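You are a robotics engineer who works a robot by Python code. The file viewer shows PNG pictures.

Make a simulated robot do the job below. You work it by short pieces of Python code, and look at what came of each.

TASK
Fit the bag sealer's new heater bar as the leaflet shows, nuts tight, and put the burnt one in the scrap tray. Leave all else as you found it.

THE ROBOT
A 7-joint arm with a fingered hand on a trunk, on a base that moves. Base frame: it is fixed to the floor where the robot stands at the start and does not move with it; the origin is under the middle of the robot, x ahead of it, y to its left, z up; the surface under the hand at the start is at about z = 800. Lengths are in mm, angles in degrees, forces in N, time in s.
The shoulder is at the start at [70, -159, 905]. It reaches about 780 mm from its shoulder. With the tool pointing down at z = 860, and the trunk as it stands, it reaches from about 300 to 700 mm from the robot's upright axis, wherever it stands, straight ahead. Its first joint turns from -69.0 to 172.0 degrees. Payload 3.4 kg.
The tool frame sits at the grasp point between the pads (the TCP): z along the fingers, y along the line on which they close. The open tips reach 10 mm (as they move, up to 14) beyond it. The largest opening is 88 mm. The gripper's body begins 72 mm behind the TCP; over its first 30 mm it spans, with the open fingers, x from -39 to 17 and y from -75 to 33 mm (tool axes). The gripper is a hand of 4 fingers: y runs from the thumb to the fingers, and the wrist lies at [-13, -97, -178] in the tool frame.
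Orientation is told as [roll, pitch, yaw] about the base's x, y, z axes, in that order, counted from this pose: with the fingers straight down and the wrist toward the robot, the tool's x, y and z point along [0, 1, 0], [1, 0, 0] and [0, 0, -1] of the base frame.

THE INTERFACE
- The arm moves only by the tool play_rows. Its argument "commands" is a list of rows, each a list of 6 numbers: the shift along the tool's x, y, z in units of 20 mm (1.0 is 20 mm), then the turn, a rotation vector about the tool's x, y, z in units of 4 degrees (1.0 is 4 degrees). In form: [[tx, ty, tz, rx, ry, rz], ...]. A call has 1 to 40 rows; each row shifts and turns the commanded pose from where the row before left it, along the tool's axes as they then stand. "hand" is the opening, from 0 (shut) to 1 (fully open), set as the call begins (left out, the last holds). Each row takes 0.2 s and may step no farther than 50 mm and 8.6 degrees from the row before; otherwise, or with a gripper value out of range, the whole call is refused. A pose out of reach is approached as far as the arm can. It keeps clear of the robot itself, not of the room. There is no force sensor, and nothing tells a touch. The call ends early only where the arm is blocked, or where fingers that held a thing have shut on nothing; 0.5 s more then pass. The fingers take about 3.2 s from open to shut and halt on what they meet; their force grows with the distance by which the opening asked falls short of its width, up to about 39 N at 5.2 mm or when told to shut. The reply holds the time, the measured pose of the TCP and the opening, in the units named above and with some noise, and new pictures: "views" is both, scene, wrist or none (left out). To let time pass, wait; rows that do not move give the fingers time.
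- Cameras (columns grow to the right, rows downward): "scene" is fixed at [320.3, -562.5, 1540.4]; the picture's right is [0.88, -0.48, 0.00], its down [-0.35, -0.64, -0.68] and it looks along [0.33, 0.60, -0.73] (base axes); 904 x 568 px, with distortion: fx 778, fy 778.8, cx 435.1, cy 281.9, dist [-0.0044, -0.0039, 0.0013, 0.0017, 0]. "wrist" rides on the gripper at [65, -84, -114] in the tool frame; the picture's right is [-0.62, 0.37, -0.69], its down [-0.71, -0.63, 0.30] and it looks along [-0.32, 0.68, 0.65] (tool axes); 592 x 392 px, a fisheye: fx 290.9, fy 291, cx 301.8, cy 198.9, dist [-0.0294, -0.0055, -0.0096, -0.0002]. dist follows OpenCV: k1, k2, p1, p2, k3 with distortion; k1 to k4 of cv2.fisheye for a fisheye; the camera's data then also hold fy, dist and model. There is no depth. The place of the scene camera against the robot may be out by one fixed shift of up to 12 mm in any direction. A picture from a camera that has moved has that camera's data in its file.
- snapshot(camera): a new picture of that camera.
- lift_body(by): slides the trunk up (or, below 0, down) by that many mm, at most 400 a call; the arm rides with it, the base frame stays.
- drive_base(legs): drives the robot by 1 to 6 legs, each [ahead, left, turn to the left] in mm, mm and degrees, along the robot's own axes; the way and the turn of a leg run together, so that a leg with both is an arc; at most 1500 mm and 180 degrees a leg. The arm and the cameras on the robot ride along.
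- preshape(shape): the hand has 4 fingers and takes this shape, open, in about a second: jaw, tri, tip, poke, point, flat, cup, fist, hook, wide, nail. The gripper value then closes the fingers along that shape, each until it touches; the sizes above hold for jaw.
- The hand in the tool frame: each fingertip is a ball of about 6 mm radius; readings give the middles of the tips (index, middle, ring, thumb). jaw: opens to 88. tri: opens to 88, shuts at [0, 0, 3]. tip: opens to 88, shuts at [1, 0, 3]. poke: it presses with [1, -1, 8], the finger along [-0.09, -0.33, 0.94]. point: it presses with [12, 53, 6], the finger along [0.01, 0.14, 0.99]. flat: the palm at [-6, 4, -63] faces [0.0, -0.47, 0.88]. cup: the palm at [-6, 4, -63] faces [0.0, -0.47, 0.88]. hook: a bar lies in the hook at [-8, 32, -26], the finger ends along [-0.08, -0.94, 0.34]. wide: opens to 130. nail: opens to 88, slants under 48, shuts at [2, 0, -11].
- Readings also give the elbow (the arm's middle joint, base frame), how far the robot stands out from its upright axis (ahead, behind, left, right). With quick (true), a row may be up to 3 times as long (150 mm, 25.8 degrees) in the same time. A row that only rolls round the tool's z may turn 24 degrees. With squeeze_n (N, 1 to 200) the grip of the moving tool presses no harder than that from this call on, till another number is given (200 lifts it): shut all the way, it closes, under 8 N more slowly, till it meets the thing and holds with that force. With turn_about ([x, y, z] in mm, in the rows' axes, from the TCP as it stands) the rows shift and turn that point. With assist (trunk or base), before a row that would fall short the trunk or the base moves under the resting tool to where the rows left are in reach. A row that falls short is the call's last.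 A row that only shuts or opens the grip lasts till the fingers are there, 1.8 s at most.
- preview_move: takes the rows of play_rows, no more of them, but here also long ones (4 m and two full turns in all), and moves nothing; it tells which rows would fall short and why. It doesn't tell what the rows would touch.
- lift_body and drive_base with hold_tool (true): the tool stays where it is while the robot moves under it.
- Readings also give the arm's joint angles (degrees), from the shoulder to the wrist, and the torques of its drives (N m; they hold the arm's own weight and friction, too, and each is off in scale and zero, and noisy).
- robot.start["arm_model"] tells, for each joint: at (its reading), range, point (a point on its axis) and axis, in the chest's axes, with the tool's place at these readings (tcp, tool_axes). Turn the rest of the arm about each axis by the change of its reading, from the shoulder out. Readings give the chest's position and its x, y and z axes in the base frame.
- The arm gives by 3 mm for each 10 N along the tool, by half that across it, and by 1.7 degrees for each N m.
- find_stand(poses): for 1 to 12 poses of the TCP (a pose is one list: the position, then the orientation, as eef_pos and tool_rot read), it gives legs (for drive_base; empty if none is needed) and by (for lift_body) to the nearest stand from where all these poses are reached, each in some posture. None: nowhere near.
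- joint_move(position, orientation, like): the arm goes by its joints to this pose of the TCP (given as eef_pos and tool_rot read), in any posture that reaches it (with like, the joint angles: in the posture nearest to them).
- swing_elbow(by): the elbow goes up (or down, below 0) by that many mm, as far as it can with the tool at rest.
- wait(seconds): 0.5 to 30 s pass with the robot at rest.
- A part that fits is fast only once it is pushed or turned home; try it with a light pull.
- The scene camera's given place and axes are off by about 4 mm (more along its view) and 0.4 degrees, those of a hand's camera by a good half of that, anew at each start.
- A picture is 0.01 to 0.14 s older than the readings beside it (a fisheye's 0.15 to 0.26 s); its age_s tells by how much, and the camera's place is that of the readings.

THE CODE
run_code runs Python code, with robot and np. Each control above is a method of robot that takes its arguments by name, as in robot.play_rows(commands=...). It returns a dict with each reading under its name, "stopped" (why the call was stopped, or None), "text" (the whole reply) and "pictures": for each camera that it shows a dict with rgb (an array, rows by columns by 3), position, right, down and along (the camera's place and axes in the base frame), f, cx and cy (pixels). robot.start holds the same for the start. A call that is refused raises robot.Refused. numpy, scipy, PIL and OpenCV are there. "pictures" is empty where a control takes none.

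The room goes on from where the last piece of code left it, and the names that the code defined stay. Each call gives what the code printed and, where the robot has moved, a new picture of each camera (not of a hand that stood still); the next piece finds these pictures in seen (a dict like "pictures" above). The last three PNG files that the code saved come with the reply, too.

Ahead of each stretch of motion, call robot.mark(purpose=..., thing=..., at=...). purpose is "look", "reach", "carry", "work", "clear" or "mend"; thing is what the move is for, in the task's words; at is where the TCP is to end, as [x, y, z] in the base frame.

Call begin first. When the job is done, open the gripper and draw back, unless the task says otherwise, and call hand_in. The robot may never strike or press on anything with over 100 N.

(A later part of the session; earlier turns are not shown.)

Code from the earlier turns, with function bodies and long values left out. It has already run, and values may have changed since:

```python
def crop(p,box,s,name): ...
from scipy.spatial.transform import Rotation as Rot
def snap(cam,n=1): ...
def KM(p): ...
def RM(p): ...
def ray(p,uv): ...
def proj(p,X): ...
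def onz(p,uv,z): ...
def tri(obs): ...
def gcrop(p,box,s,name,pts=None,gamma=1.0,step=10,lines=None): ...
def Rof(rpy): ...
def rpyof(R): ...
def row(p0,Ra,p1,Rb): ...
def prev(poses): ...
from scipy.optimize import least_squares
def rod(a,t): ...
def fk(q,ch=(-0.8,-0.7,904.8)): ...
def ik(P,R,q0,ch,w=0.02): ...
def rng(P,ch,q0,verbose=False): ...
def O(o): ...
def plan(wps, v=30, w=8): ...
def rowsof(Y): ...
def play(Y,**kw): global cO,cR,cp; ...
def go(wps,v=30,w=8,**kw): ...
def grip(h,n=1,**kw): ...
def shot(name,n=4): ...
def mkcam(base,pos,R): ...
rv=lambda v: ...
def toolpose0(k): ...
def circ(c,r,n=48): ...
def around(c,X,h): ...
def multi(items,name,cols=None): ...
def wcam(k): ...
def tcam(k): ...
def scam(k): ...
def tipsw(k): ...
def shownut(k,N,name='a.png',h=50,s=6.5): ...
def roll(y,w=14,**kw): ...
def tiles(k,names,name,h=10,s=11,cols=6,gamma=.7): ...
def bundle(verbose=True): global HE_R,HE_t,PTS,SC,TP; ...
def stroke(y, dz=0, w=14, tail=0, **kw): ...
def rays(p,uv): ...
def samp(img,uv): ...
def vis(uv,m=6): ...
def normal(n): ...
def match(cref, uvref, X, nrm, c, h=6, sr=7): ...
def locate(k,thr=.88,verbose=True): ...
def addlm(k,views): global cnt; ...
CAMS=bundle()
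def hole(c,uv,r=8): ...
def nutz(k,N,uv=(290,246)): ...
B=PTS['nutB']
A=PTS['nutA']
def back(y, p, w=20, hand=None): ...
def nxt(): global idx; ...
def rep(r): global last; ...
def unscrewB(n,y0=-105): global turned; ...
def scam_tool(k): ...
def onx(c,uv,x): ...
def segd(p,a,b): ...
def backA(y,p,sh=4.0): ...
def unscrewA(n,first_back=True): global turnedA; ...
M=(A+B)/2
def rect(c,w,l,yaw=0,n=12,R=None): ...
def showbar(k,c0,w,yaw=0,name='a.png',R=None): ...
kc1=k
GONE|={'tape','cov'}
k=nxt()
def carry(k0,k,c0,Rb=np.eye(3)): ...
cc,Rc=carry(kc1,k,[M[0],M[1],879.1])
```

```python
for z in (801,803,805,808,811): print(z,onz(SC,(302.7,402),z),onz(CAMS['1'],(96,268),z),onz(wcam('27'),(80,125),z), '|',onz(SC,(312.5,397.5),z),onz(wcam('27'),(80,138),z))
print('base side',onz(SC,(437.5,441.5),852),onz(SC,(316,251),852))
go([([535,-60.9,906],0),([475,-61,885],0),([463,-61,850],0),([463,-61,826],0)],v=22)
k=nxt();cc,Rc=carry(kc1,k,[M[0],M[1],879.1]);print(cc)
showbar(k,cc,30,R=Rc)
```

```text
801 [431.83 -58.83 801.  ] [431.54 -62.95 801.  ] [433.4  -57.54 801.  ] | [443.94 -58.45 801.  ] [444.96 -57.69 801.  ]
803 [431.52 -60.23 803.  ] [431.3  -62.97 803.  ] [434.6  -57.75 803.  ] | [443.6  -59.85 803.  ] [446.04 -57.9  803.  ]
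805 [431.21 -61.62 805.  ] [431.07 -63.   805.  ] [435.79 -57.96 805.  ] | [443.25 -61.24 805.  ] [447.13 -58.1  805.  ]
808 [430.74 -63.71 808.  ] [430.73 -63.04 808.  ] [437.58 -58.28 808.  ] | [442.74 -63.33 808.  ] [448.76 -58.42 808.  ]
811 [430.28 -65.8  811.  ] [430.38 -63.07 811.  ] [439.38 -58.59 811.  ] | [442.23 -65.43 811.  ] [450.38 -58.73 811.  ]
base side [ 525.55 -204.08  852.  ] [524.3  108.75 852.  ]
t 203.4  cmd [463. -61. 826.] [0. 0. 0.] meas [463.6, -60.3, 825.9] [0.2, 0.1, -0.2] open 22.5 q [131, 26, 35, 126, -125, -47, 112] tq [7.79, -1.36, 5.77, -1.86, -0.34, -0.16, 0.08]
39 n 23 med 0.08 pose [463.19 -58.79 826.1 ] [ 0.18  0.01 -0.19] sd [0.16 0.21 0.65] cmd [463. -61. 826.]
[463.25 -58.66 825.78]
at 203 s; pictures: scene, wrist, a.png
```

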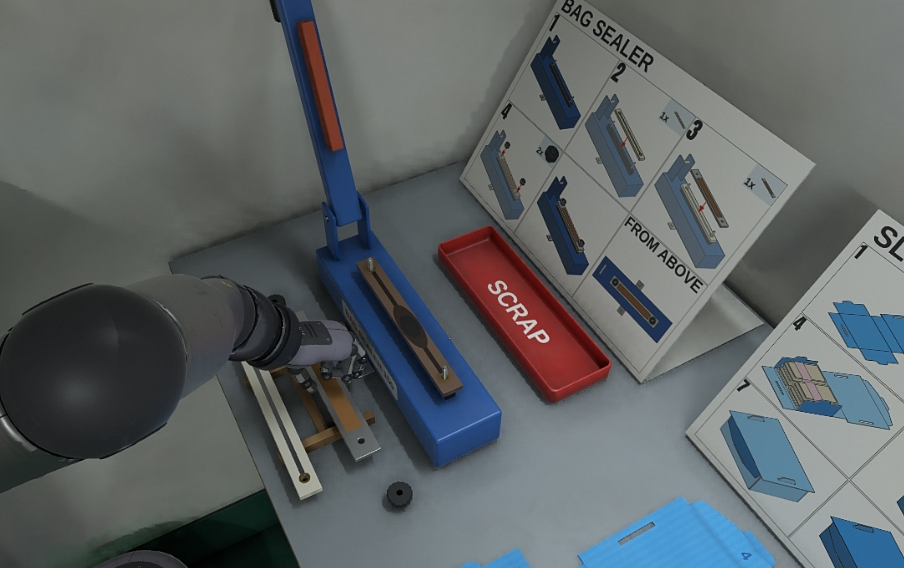

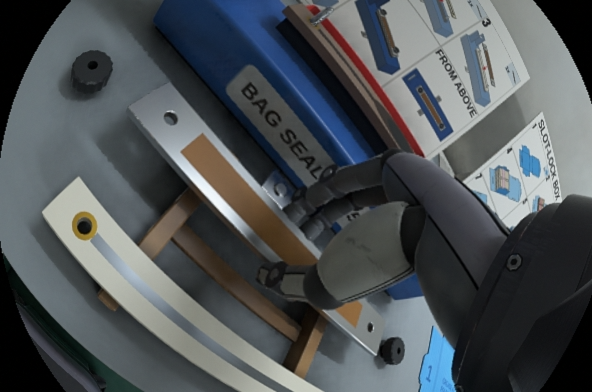

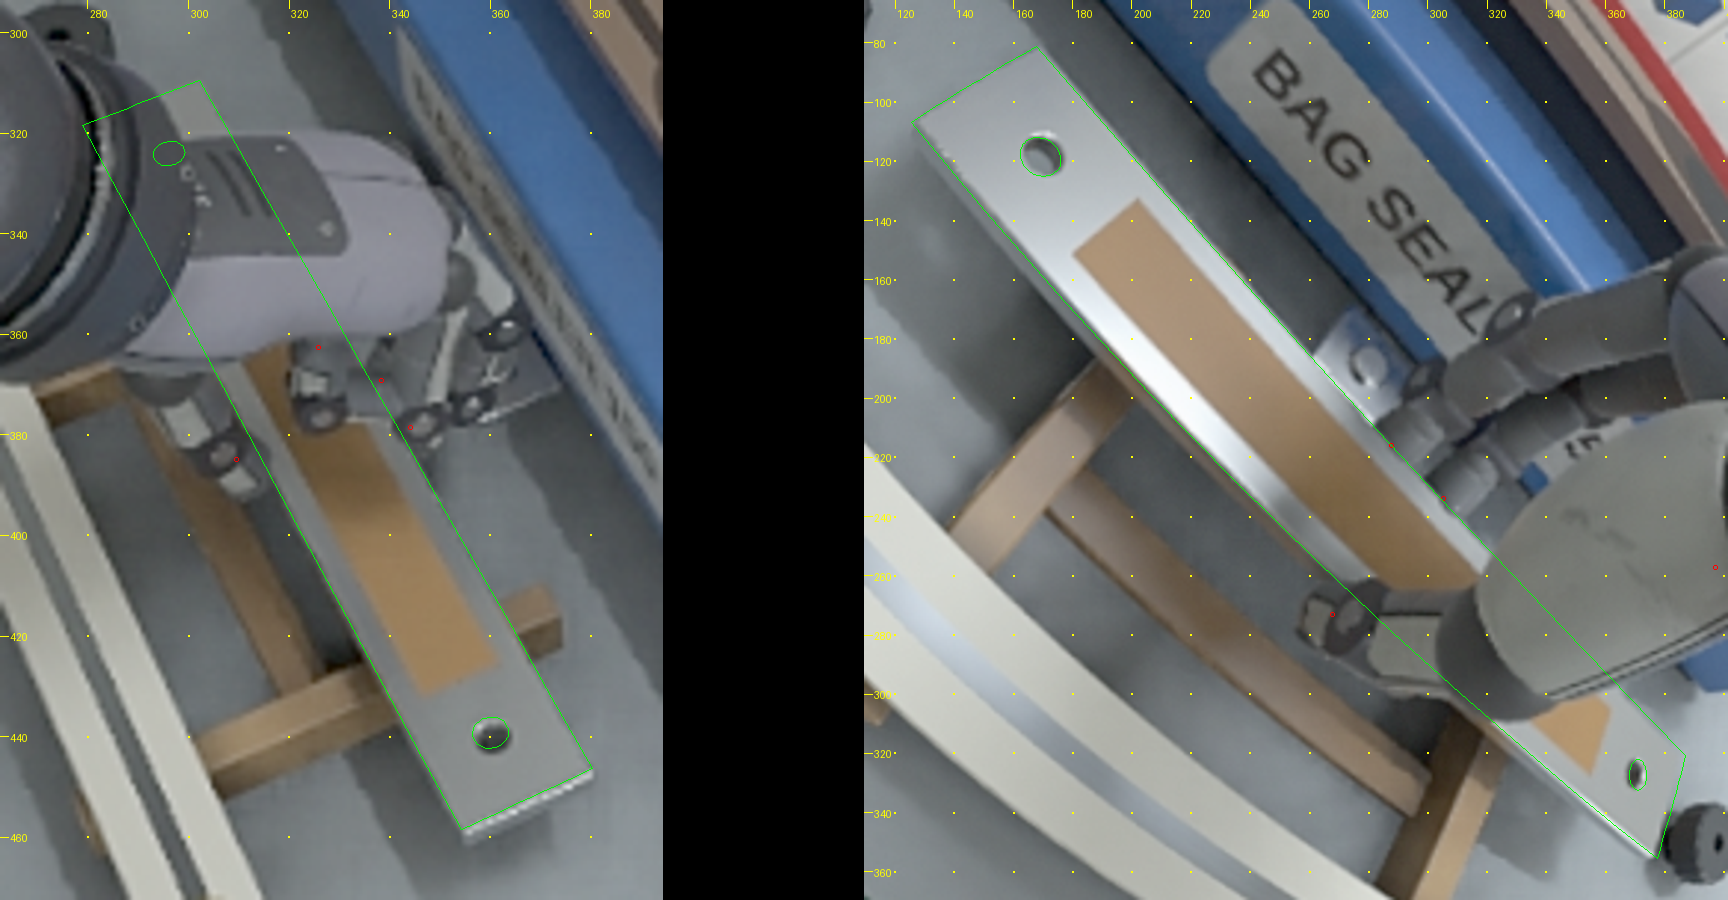

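```python
go([([463,-61,816.0],0)],v=4);k=nxt()
robot.mark(purpose='clear',thing='cover strip',at=[463,-61,850])
grip(0.5);k=nxt();kcov=k
cc,Rc=carry(kc1,k,[M[0],M[1],879.1]);print(cc);COV=(cc,Rc)
showbar(k,cc,30,R=Rc,name='a.png')
robot.mark(purpose='reach',thing='burnt heater bar',at=[563,-60.6,873.5])
go([([463,-61,865],0),([500,-61,905],0),([564,-61,902],0),([564,-61,873.6],0)],v=25,hand=0.47)
k=nxt();print(tipsw(k))
showbar(k,[M[0],M[1],874.1],24,name='b.png')
```

```text
t 204.4  cmd [463. -61. 816.] [0. 0. 0.] meas [463.8, -60.1, 818.2] [0.2, 0.0, -0.1] open 22.5 q [129, 26, 35, 125, -127, -47, 113] tq [6.98, -0.33, 4.78, -1.1, -0.21, -0.15, 0.07]
40 n 24 med 0.1 pose [462.26 -60.   818.75] [ 0.23  0.2  -0.14] sd [0.17 0.15 0.37] cmd [463. -61. 816.]
t 205.6  cmd [463. -61. 816.] [0. 0. 0.] meas [463.0, -58.5, 816.1] [0.2, 0.1, -0.1] open 43.7 q [129, 26, 35, 125, -127, -47, 113] tq [7.98, -1.15, 5.34, -1.44, -0.25, -0.15, 0.02]
41 n 24 med 0.13 pose [461.88 -59.69 816.32] [ 0.25  0.23 -0.17] sd [0.18 0.14 0.35] cmd [463. -61. 816.]
[461.94 -59.57 816.  ]
t 207.9  cmd [564.  -61.  873.6] [0. 0. 0.] meas [562.9, -60.9, 875.0] [0.3, 0.1, -0.1] open 40.8 q [130, 22, 37, 102, -100, -39, 83] tq [8.68, -1.27, 5.6, -2.27, -0.28, 0.05, 0.08]
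42 n 34 med 0.07 pose [562.18 -61.04 875.86] [ 0.22  0.11 -0.07] sd [0.14 0.16 0.38] cmd [564.  -61.  873.6]
[[589.38 -53.76 871.84]
 [587.76 -68.35 871.49]
 [556.34 -81.4  921.6 ]
 [535.07 -61.3  873.81]]
at 208 s; pictures: scene, wrist, a.png, b.png
```

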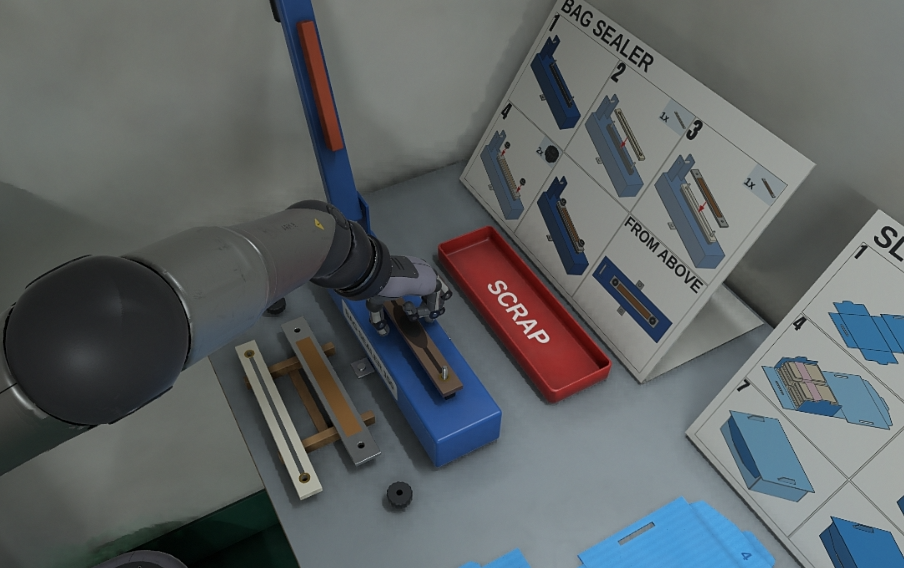

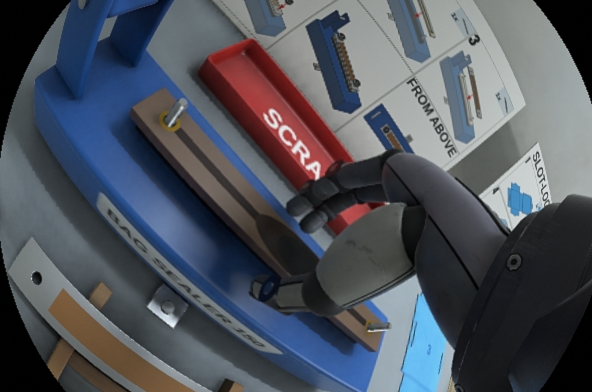

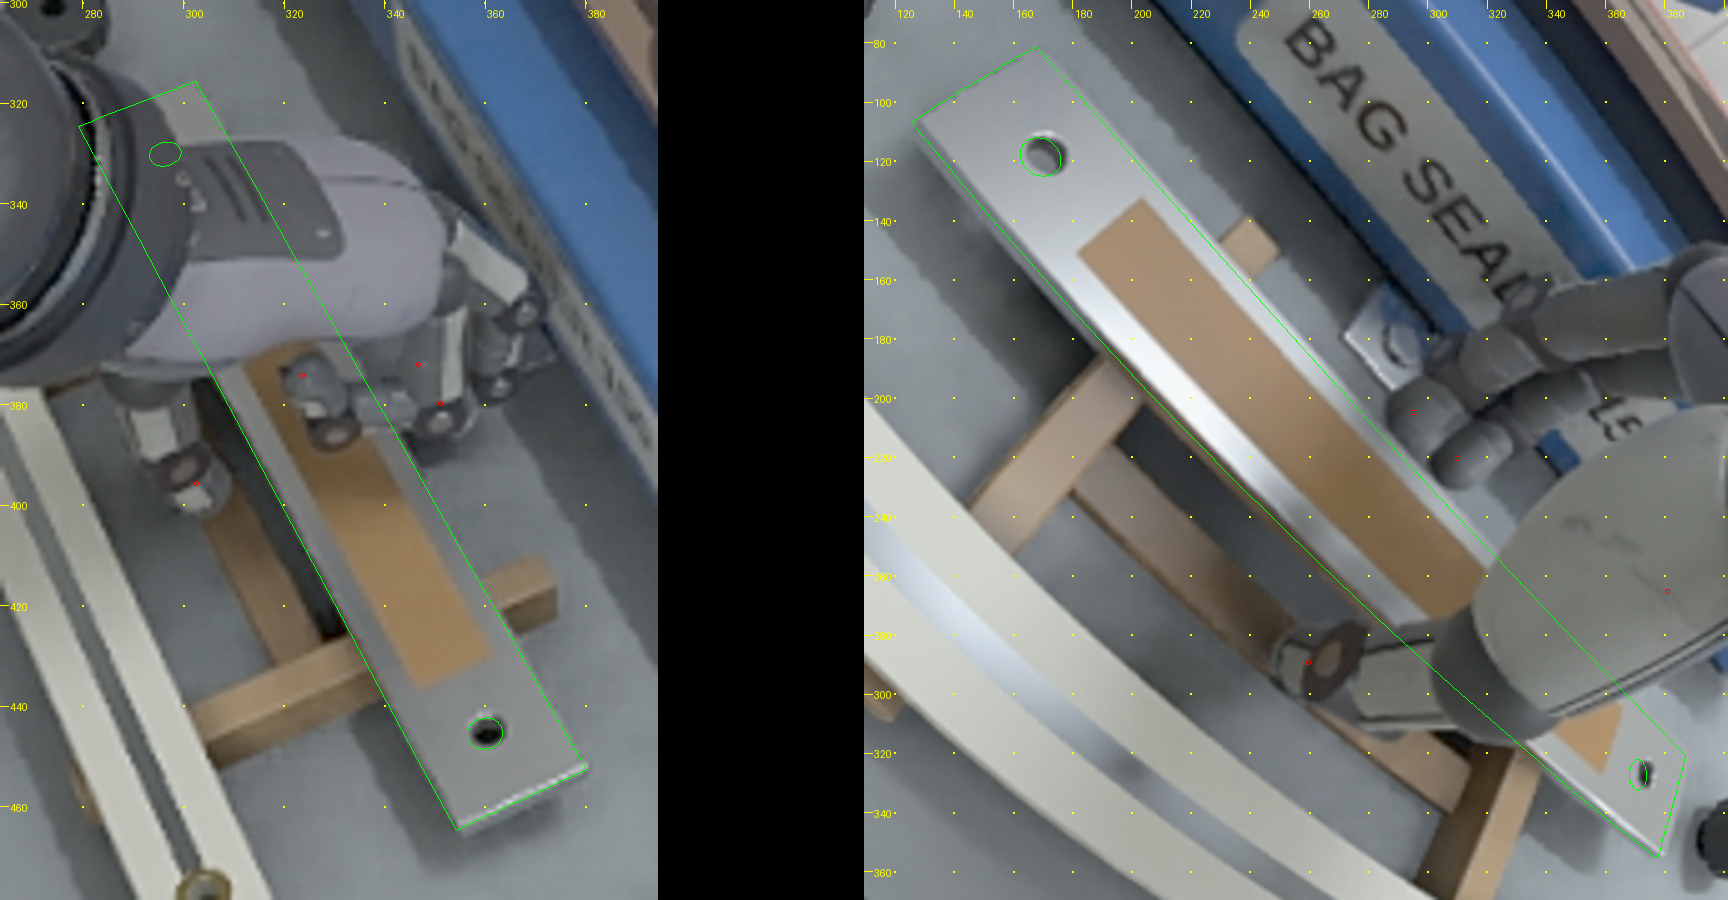

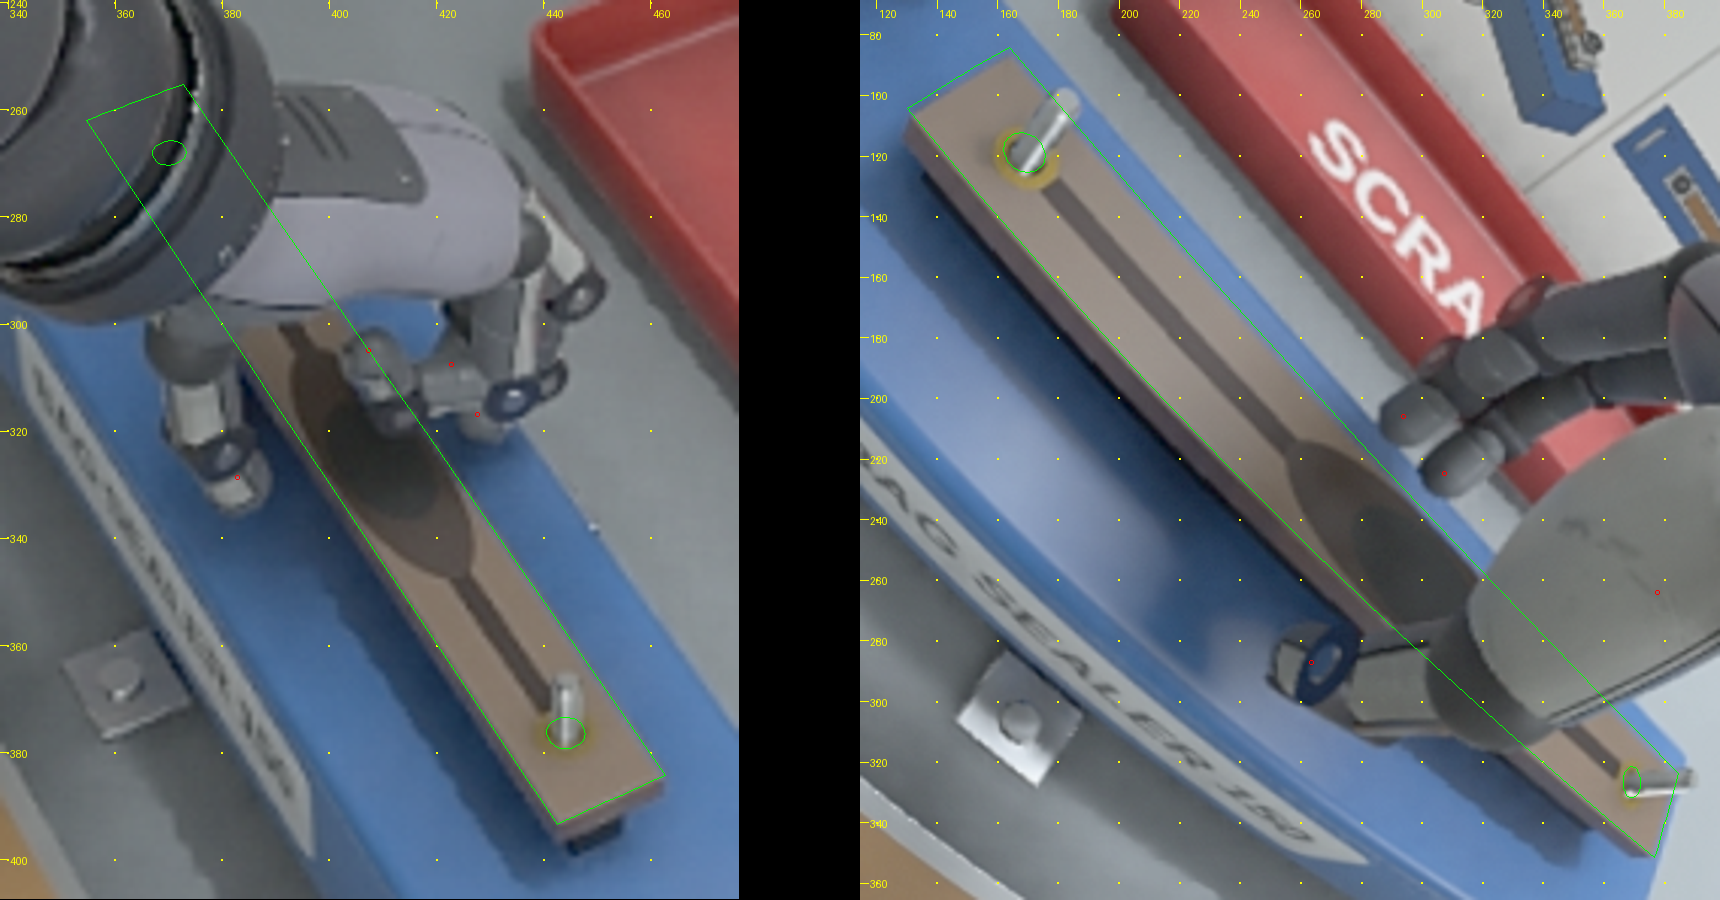

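```python
c=scam_tool('42')
for x in (-6,-9): print('thumb IP',onx(c,(381,324.8),x),'outer',onx(c,(375,326),x))
for x in (-14,-16): print('mid DIP',onx(c,(440,311),x),'outer',onx(c,(444.5,310),x))
kb0=k
go([([564.5,-61,871.2],0)])
grip(0,squeeze_n=18);k=nxt();kb1=k;print(tipsw(k))
robot.mark(purpose='carry',thing='burnt heater bar',at=[714,-62,809])
go([([564.2,-61,908],0)],v=5);k=nxt()
cc,Rc=carry(kb1,k,[M[0],M[1],873.3]);print(cc)
showbar(k,cc,24,R=Rc)
its=[]
for c,box,s in ((SC,(430,215,620,410),4.5),(CAMS['3'],(0,40,240,175),4)):
    its.append((c,box,s,dict(gamma=.6,step=20,lines=[proj(c,rect([718.5,-62,z],83,262)) for z in (820,)])))
multi(its,'b.png')
```

```text
thumb IP [ -6.   -31.32 -12.74] outer [ -6.   -38.42 -14.75]
thumb IP [ -9.   -32.59 -16.62] outer [ -9.   -39.66 -18.62]
mid DIP [-14.    37.53  -6.07] outer [-14.    43.3   -4.62]
mid DIP [-16.    36.39  -8.72] outer [-16.    42.14  -7.28]
t 208.4  cmd [564.5 -61.  871.2] [0. 0. 0.] meas [563.4, -61.8, 871.7] [0.2, 0.1, -0.1] open 40.8 q [130, 22, 37, 102, -101, -39, 84] tq [8.78, -1.18, 5.57, -2.52, -0.27, 0.08, 0.08]
t 210.2  cmd [564.5 -61.  871.2] [0. 0. 0.] meas [563.4, -59.2, 872.8] [0.2, 0.1, -0.1] open 17.3 q [130, 22, 37, 102, -101, -39, 84] tq [9.27, -0.27, 5.84, -2.76, -0.1, -0.05, 0.03]
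43 n 34 med 0.07 pose [562.35 -60.29 870.72] [ 0.24  0.02 -0.11] sd [0.17 0.22 0.49] cmd [564.5 -61.  871.2]
[[577.26 -53.21 867.24]
 [576.73 -68.8  866.87]
 [556.33 -81.5  921.13]
 [545.15 -61.05 868.32]]
t 212.6  cmd [564.2 -61.  908. ] [0. 0. 0.] meas [563.4, -60.4, 908.9] [0.2, 0.1, -0.1] open 2.6 q [134, 23, 39, 101, -94, -41, 77] tq [9.34, -0.52, 6.0, -3.07, -0.25, 0.12, 0.01]
44 n 24 med 0.1 pose [563.18 -60.84 907.25] [ 0.23  0.06 -0.13] sd [0.18 0.16 0.5 ] cmd [564.2 -61.  908. ]
[563.69 -61.16 909.83]
at 213 s; pictures: scene, wrist, a.png, b.png
```

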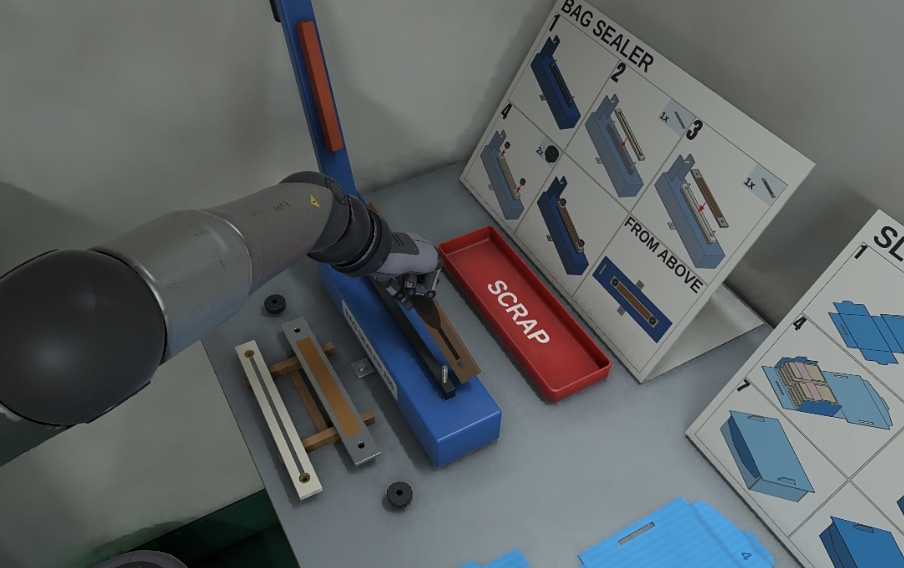

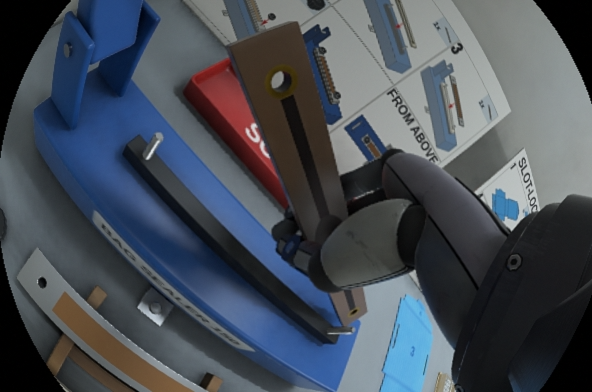

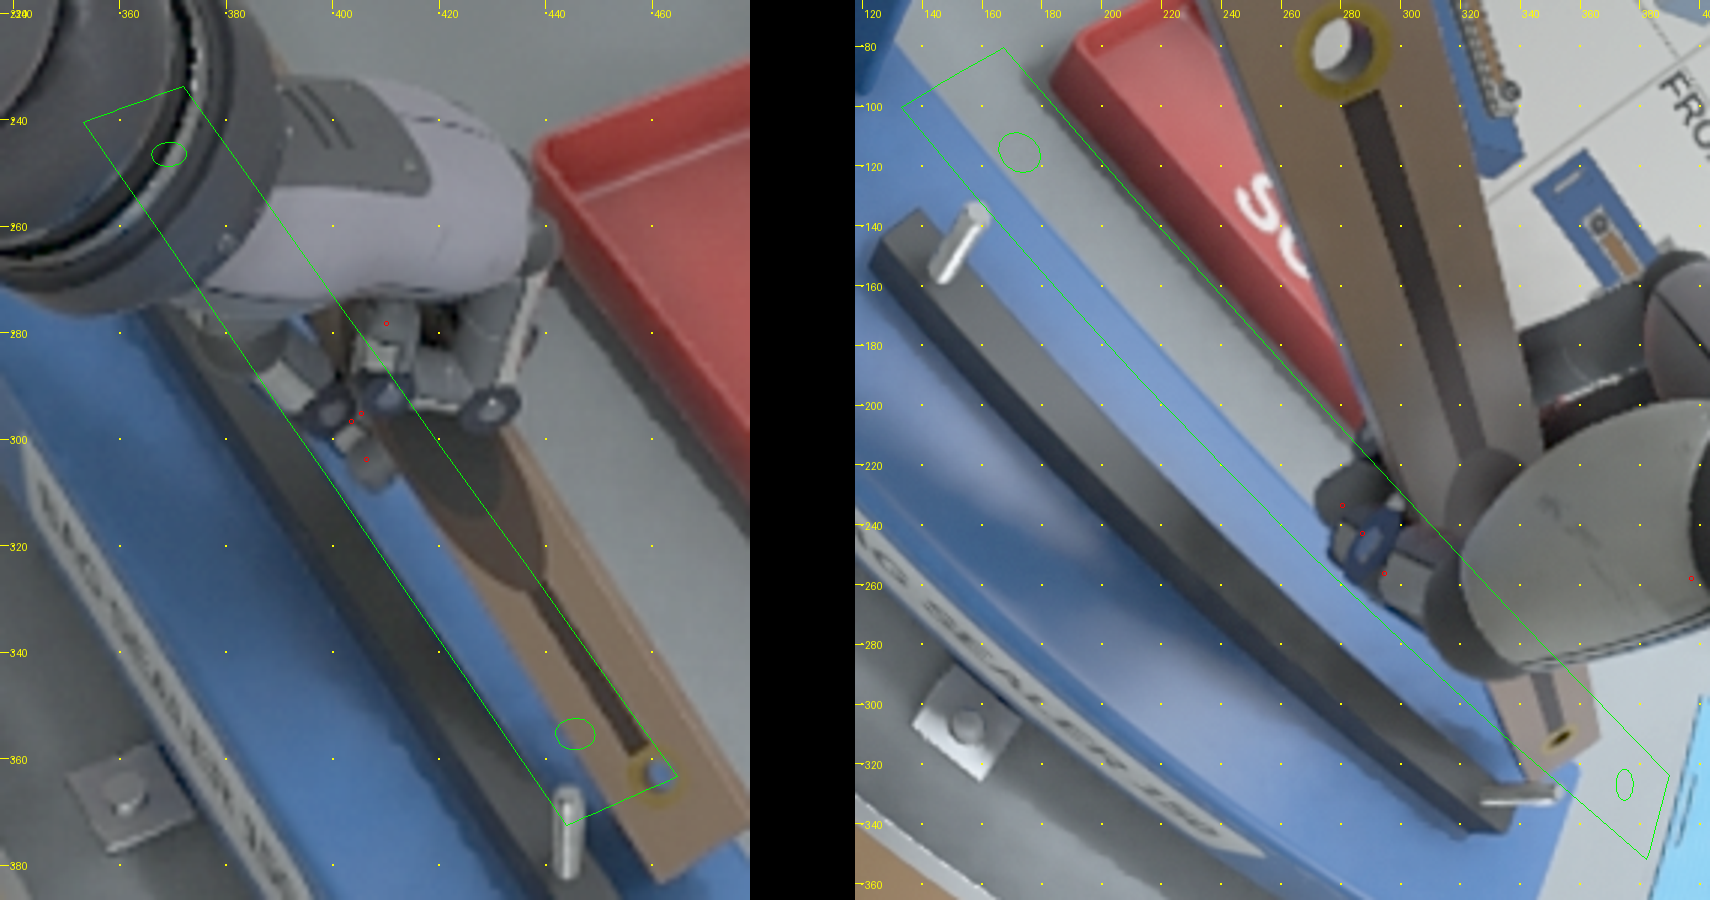

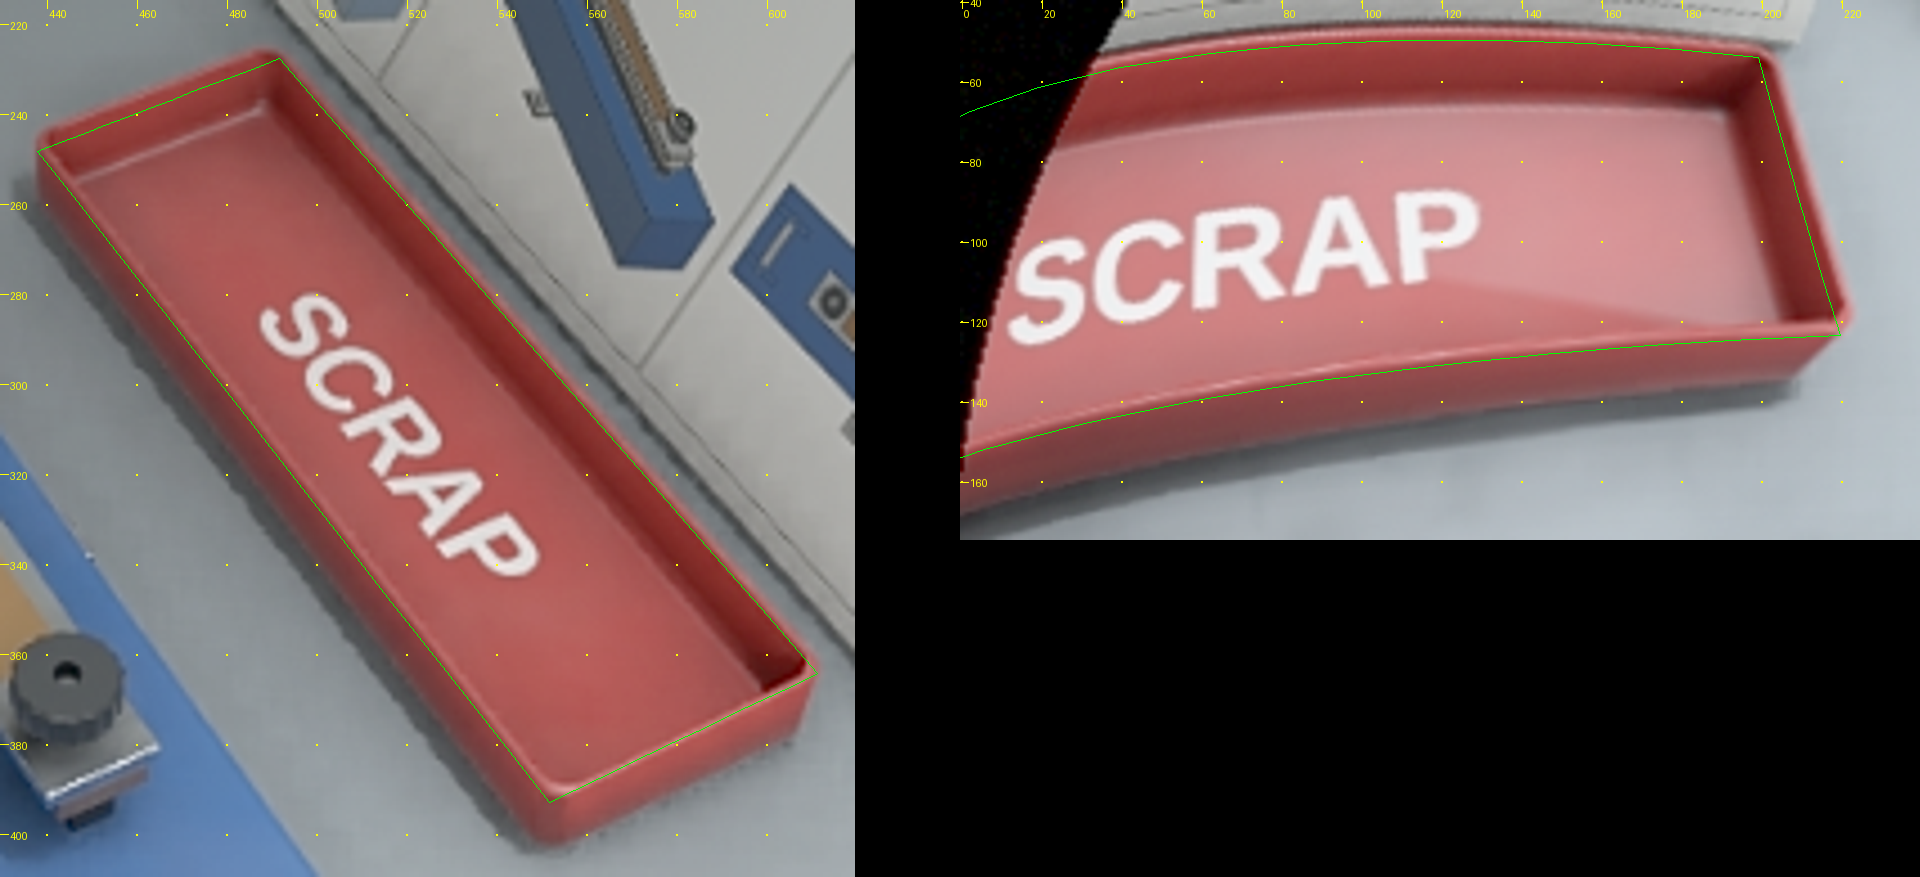

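```python
shot('44',8);locate('44');print(last['fingertips'])
multi([(scam('44'),(440,340,490,395),12,dict(gamma=.6,step=5)),(wcam('44'),(320,280,375,345),10,dict(gamma=.6,step=5))],'a.png')
multi([(wcam('44'),(215,10,325,110),7,dict(gamma=.6)),(scam('44'),(355,190,405,240),12,dict(gamma=.6,step=5))],'b.png')
multi([(wcam('44'),(255,160,375,290),6,dict(gamma=.5)),(scam('44'),(375,250,455,335),9,dict(gamma=.5))],'c.png')
```

```text
44 n 24 med 0.09 pose [563.17 -60.84 907.25] [ 0.23  0.06 -0.13] sd [0.18 0.16 0.5 ] cmd [564.2 -61.  908. ]
[[6.4, 4.4, 2.4], [-6.9, -1.2, 0.3], [-21.8, -3.4, -54.8], [2.2, 0.1, -1.6]]
at 213 s; pictures: a.png, b.png, c.png
```

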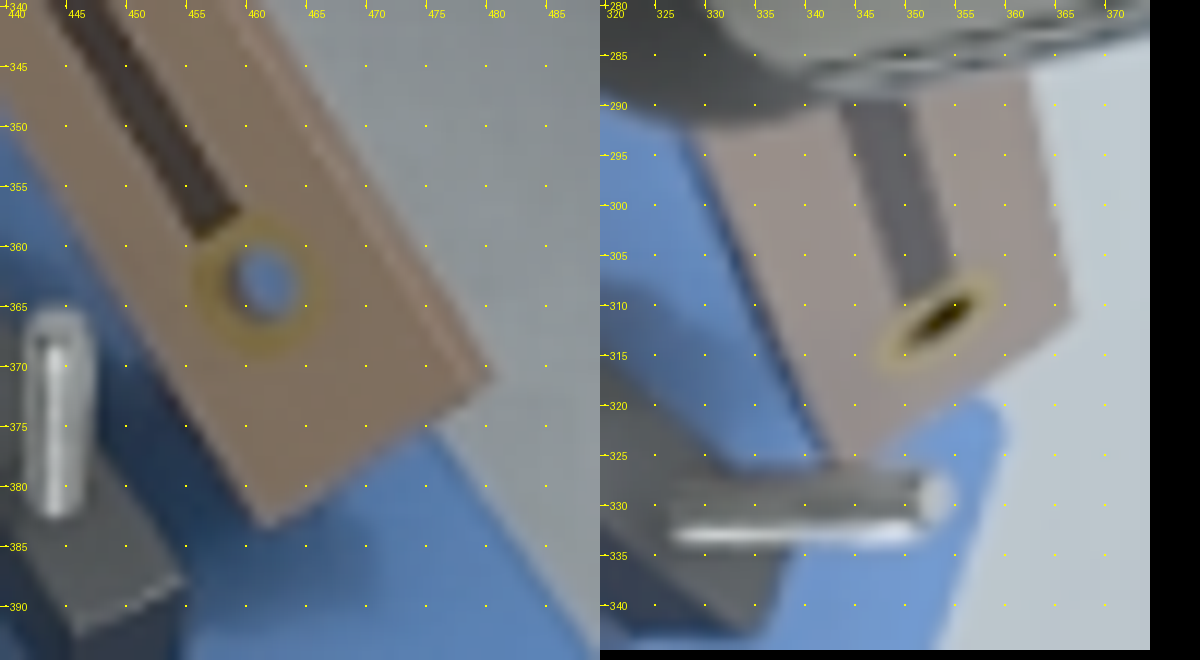

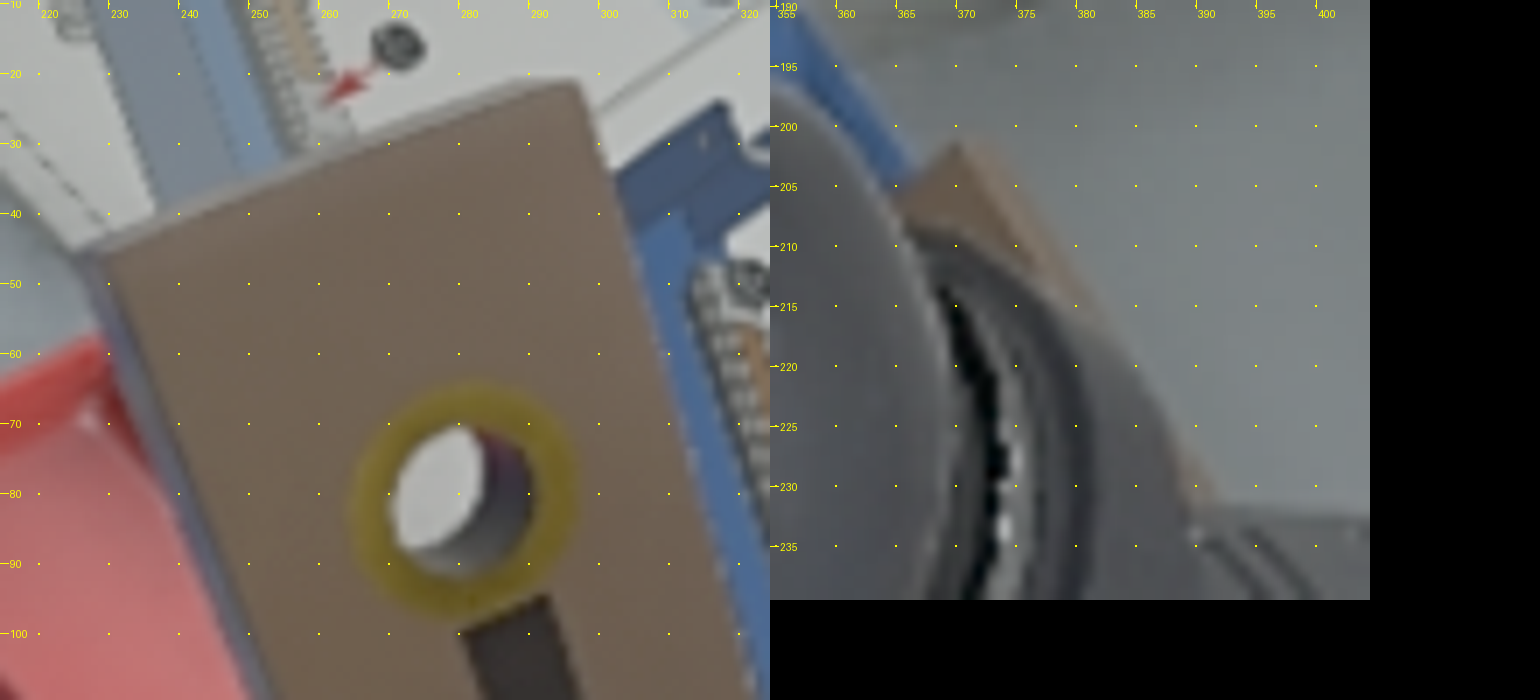

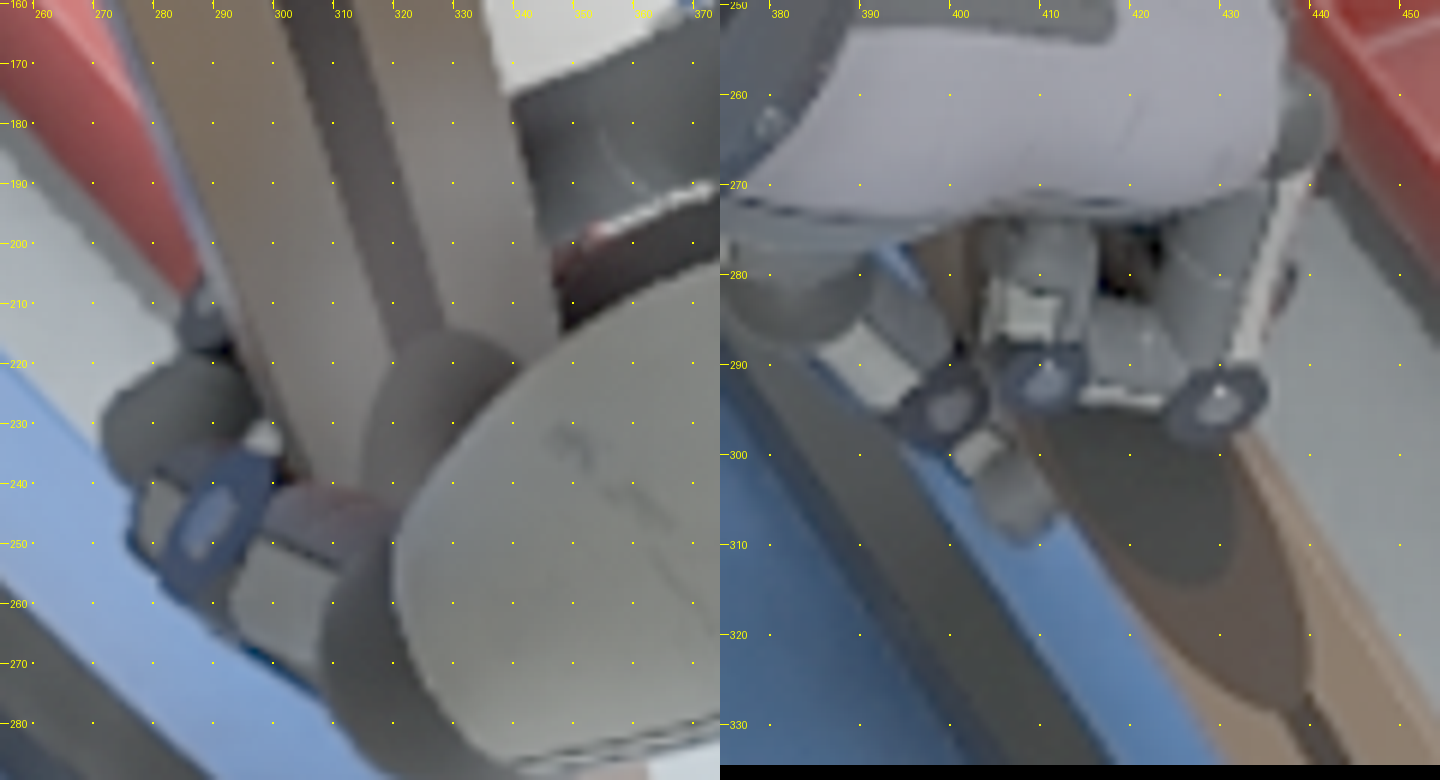

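```python
def fitbar(obs,x0):
    def f(x):
        R=rv(x[3:]);return np.concatenate([proj(c,x[:3]+R@np.array(m,float))-uv for c,m,uv in obs])
    s=least_squares(f,np.array(x0,float));print('res',np.abs(s.fun).max().round(2));return s.x[:3],rv(s.x[3:])
cs,cw=scam('44'),wcam('44')
cb,Rb=fitbar([(cs,(0,-90,0),(461.2,363.3)),(cs,(-12,-108,0),(461.5,383.8)),(cs,(12,-108,0),(479,372.5)),(cs,(12,108,0),(370,201.3)),
 (cw,(0,-90,0),(353.3,311.7)),(cw,(12,-108,0),(367.3,311.3)),(cw,(0,90,0),(280.7,81.2)),(cw,(-12,108,0),(229,46.5)),(cw,(12,108,0),(297.3,21.3))],[570,-60,920,30,0,0])
print(cb,Rot.from_matrix(Rb).as_euler('ZXY',degrees=True),Rb[:,1])
CORN=np.array([[x,y,z] for y in (-108,108) for x in (-12,12) for z in (0,-7)])
print(cb+CORN@Rb.T)
p,R=TP['44'];print('in tool',R.T@(cb-p),R.T@Rb)
print('tips in bar',(tipsw('44')-cb)@Rb)
showbar('44',cb,24,R=Rb)
print('stud B top',tri([(cs,(444.4,367.2)),(cw,(353,329.5))]))
```

```text
res 1.75
[570.1  -73.49 927.39] [  7.85  28.12 -45.57] [-0.12  0.87  0.47]
[[ 574.23 -165.    868.94]
 [ 578.86 -162.03  864.61]
 [ 591.97 -170.7   884.05]
 [ 596.61 -167.73  879.73]
 [ 548.22   23.73  970.73]
 [ 552.86   26.7   966.41]
 [ 565.97   18.02  985.85]
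 [ 570.6    20.99  981.52]]
in tool [-12.55   6.93 -20.2 ] [[-0.23  0.88 -0.42]
 [ 0.74 -0.12 -0.66]
 [-0.63 -0.47 -0.62]]
tips in bar [[-20.57   6.33 -20.32]
 [-20.28  -3.65  -9.69]
 [ 16.38   9.35  32.15]
 [-20.24   5.05 -13.22]]
stud B top (array([ 562.5, -151.3,  891. ]), [0.0, 0.0])
at 213 s; pictures: a.png
```

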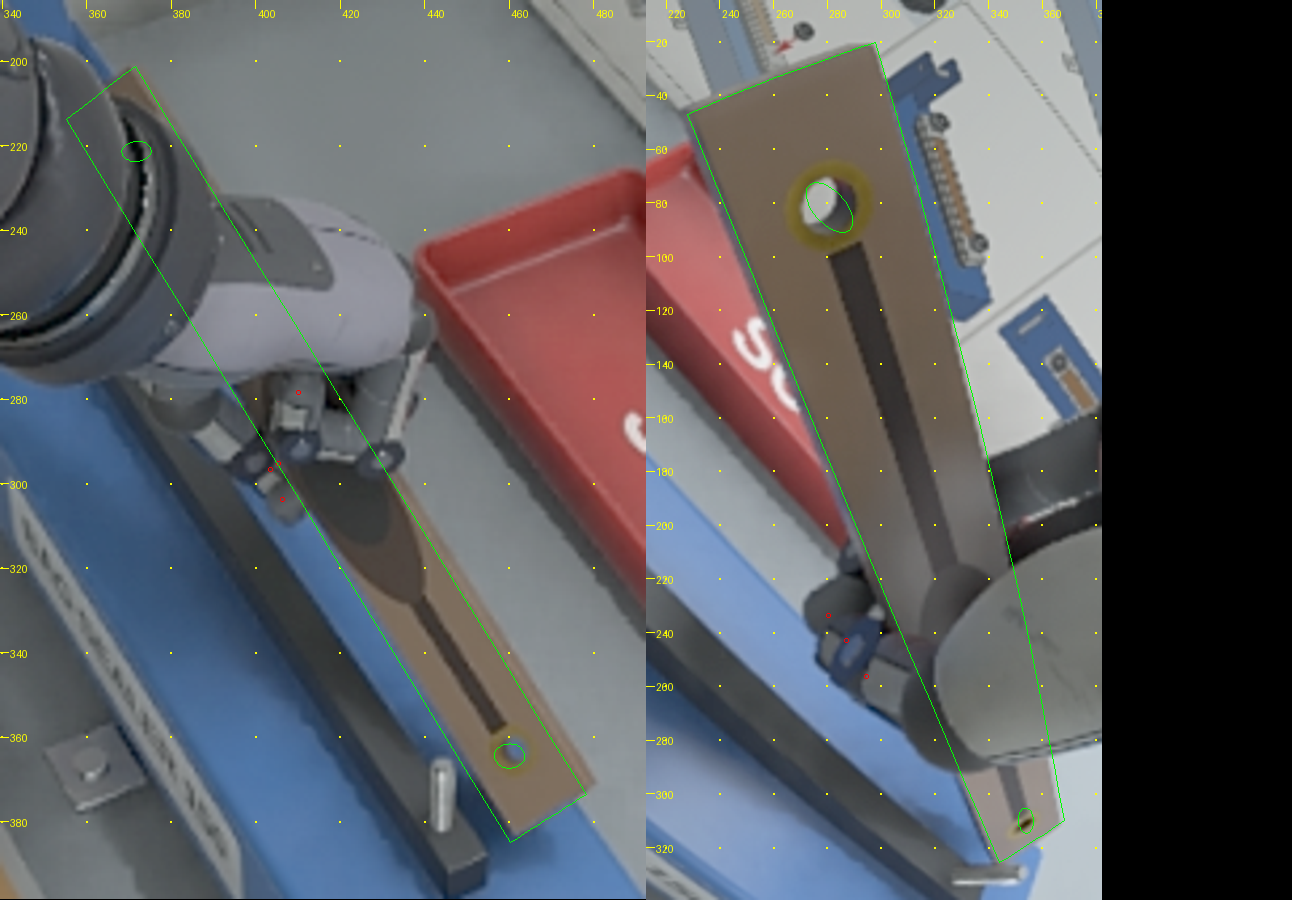

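```python
p44,R44=TP['44'];bt=R44.T@(cb-p44);bR=R44.T@Rb
def barat(p,o):
    R=Rof(o);return np.array(p)+R@bt+CORN@(R@bR).T
o=[-12,0,-5]
print(barat([713,-57,824],o))
print(prev([([566,-61,935],o),([713,-57,900],o),([713,-57,813],o)])['text'])
robot.mark(purpose='carry',thing='burnt heater bar',at=[713,-57,814])
go([([568,-61,930],[-11,0,-2])],v=6,w=2.5)
k=nxt();c1_,R1_=carry('44',k,cb,Rb);showbar(k,c1_,24,R=R1_)
```

```text
[[ 714.71 -167.45  808.62]
 [ 719.5  -165.86  803.77]
 [ 732.18 -171.32  824.62]
 [ 736.97 -169.73  819.77]
 [ 706.22   40.02  868.12]
 [ 711.01   41.61  863.27]
 [ 723.69   36.15  884.11]
 [ 728.48   37.74  879.26]]
every row is in reach
fingertips at the last pose, as now bent (base frame): [[718.0, -51.0, 810.0], [711.0, -64.0, 815.0], [709.0, -66.0, 872.0], [713.0, -55.0, 814.0]]
t 214.4  cmd [568. -61. 930.] [-11.   0.  -2.] meas [568.5, -61.9, 930.3] [-11.0, 0.2, -2.3] open 0.5 q [135, 16, 40, 96, -89, -52, 72] tq [8.93, -0.23, 5.81, -3.19, -0.3, -0.08, 0.07]
45 n 33 med 0.08 pose [567.37 -59.11 929.42] [-10.68  -0.07  -2.2 ] sd [0.17 0.19 0.39] cmd [568. -61. 930.]
at 214 s; pictures: scene, wrist, a.png
```

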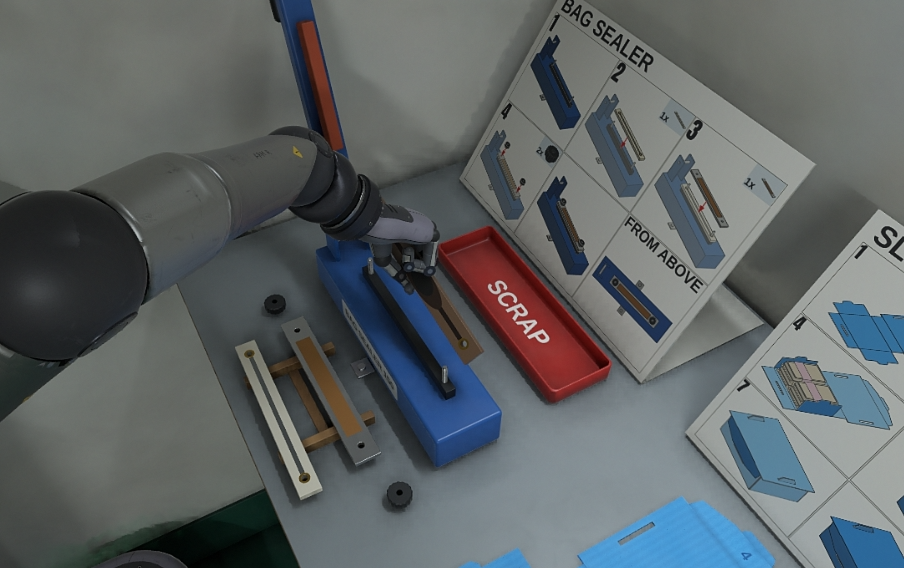

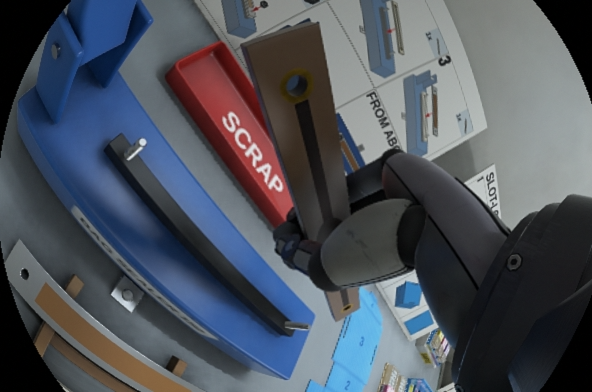

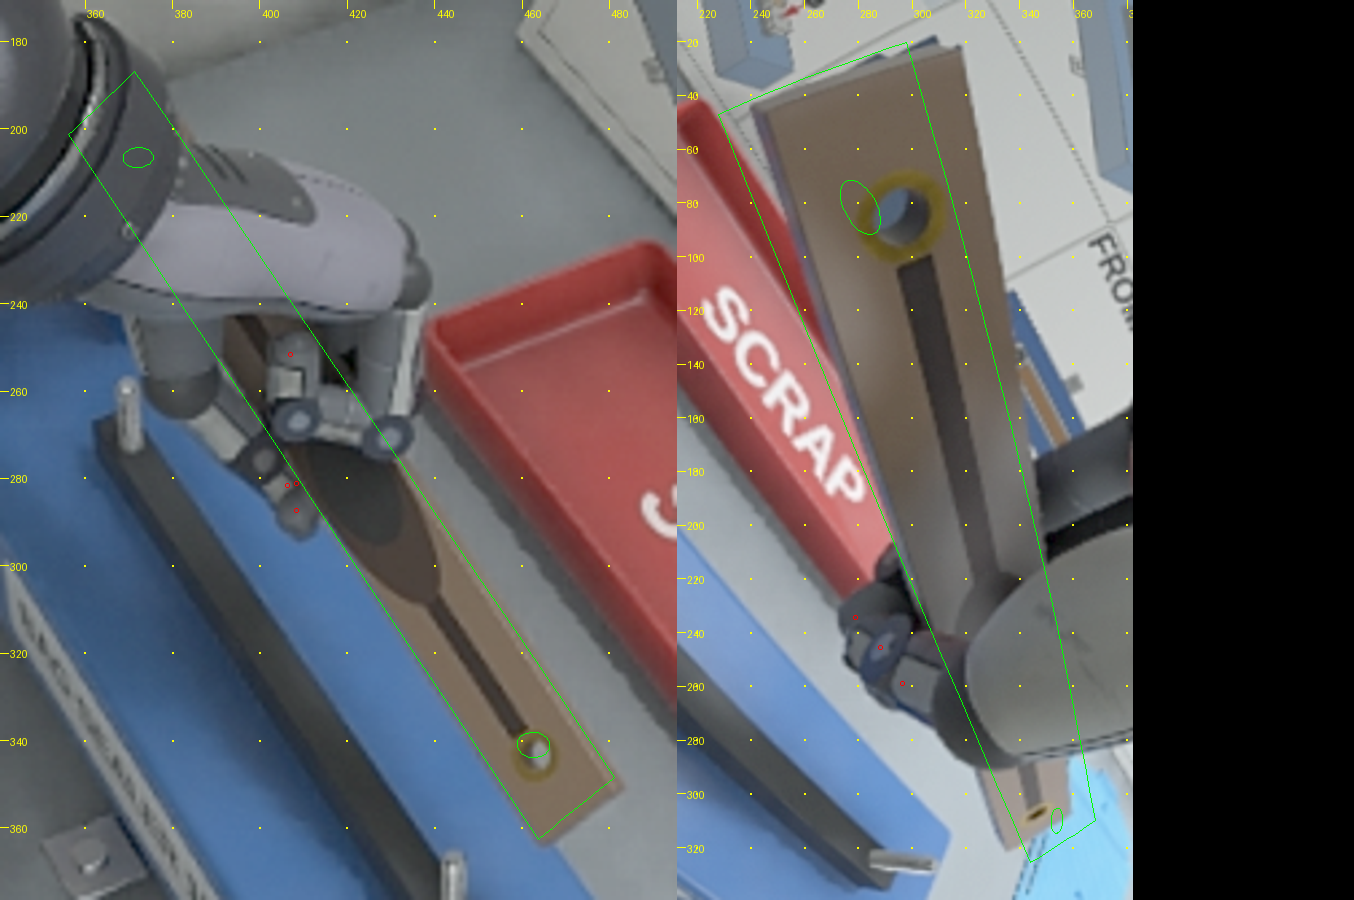

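```python
o=[-13,0,-5]
go([([640,-58,920],o),([711,-55,875],o),([712,-55,858],o)],v=16)
k=nxt();c1_,R1_=carry('44',k,cb,Rb);showbar(k,c1_,24,R=R1_)
```

```text
t 217.6  cmd [712. -55. 858.] [-13.   0.  -5.] meas [712.5, -54.1, 858.2] [-12.7, -0.1, -4.9] open 0.3 q [101, -3, 43, 33, -78, -53, 42] tq [12.38, 0.99, 2.82, -3.29, -0.25, 0.14, 0.06]
46 n 29 med 0.27 pose [712.79 -54.   857.32] [-12.66  -0.15  -4.87] sd [0.09 0.09 0.17] cmd [712. -55. 858.]
at 218 s; pictures: scene, wrist, a.png
```

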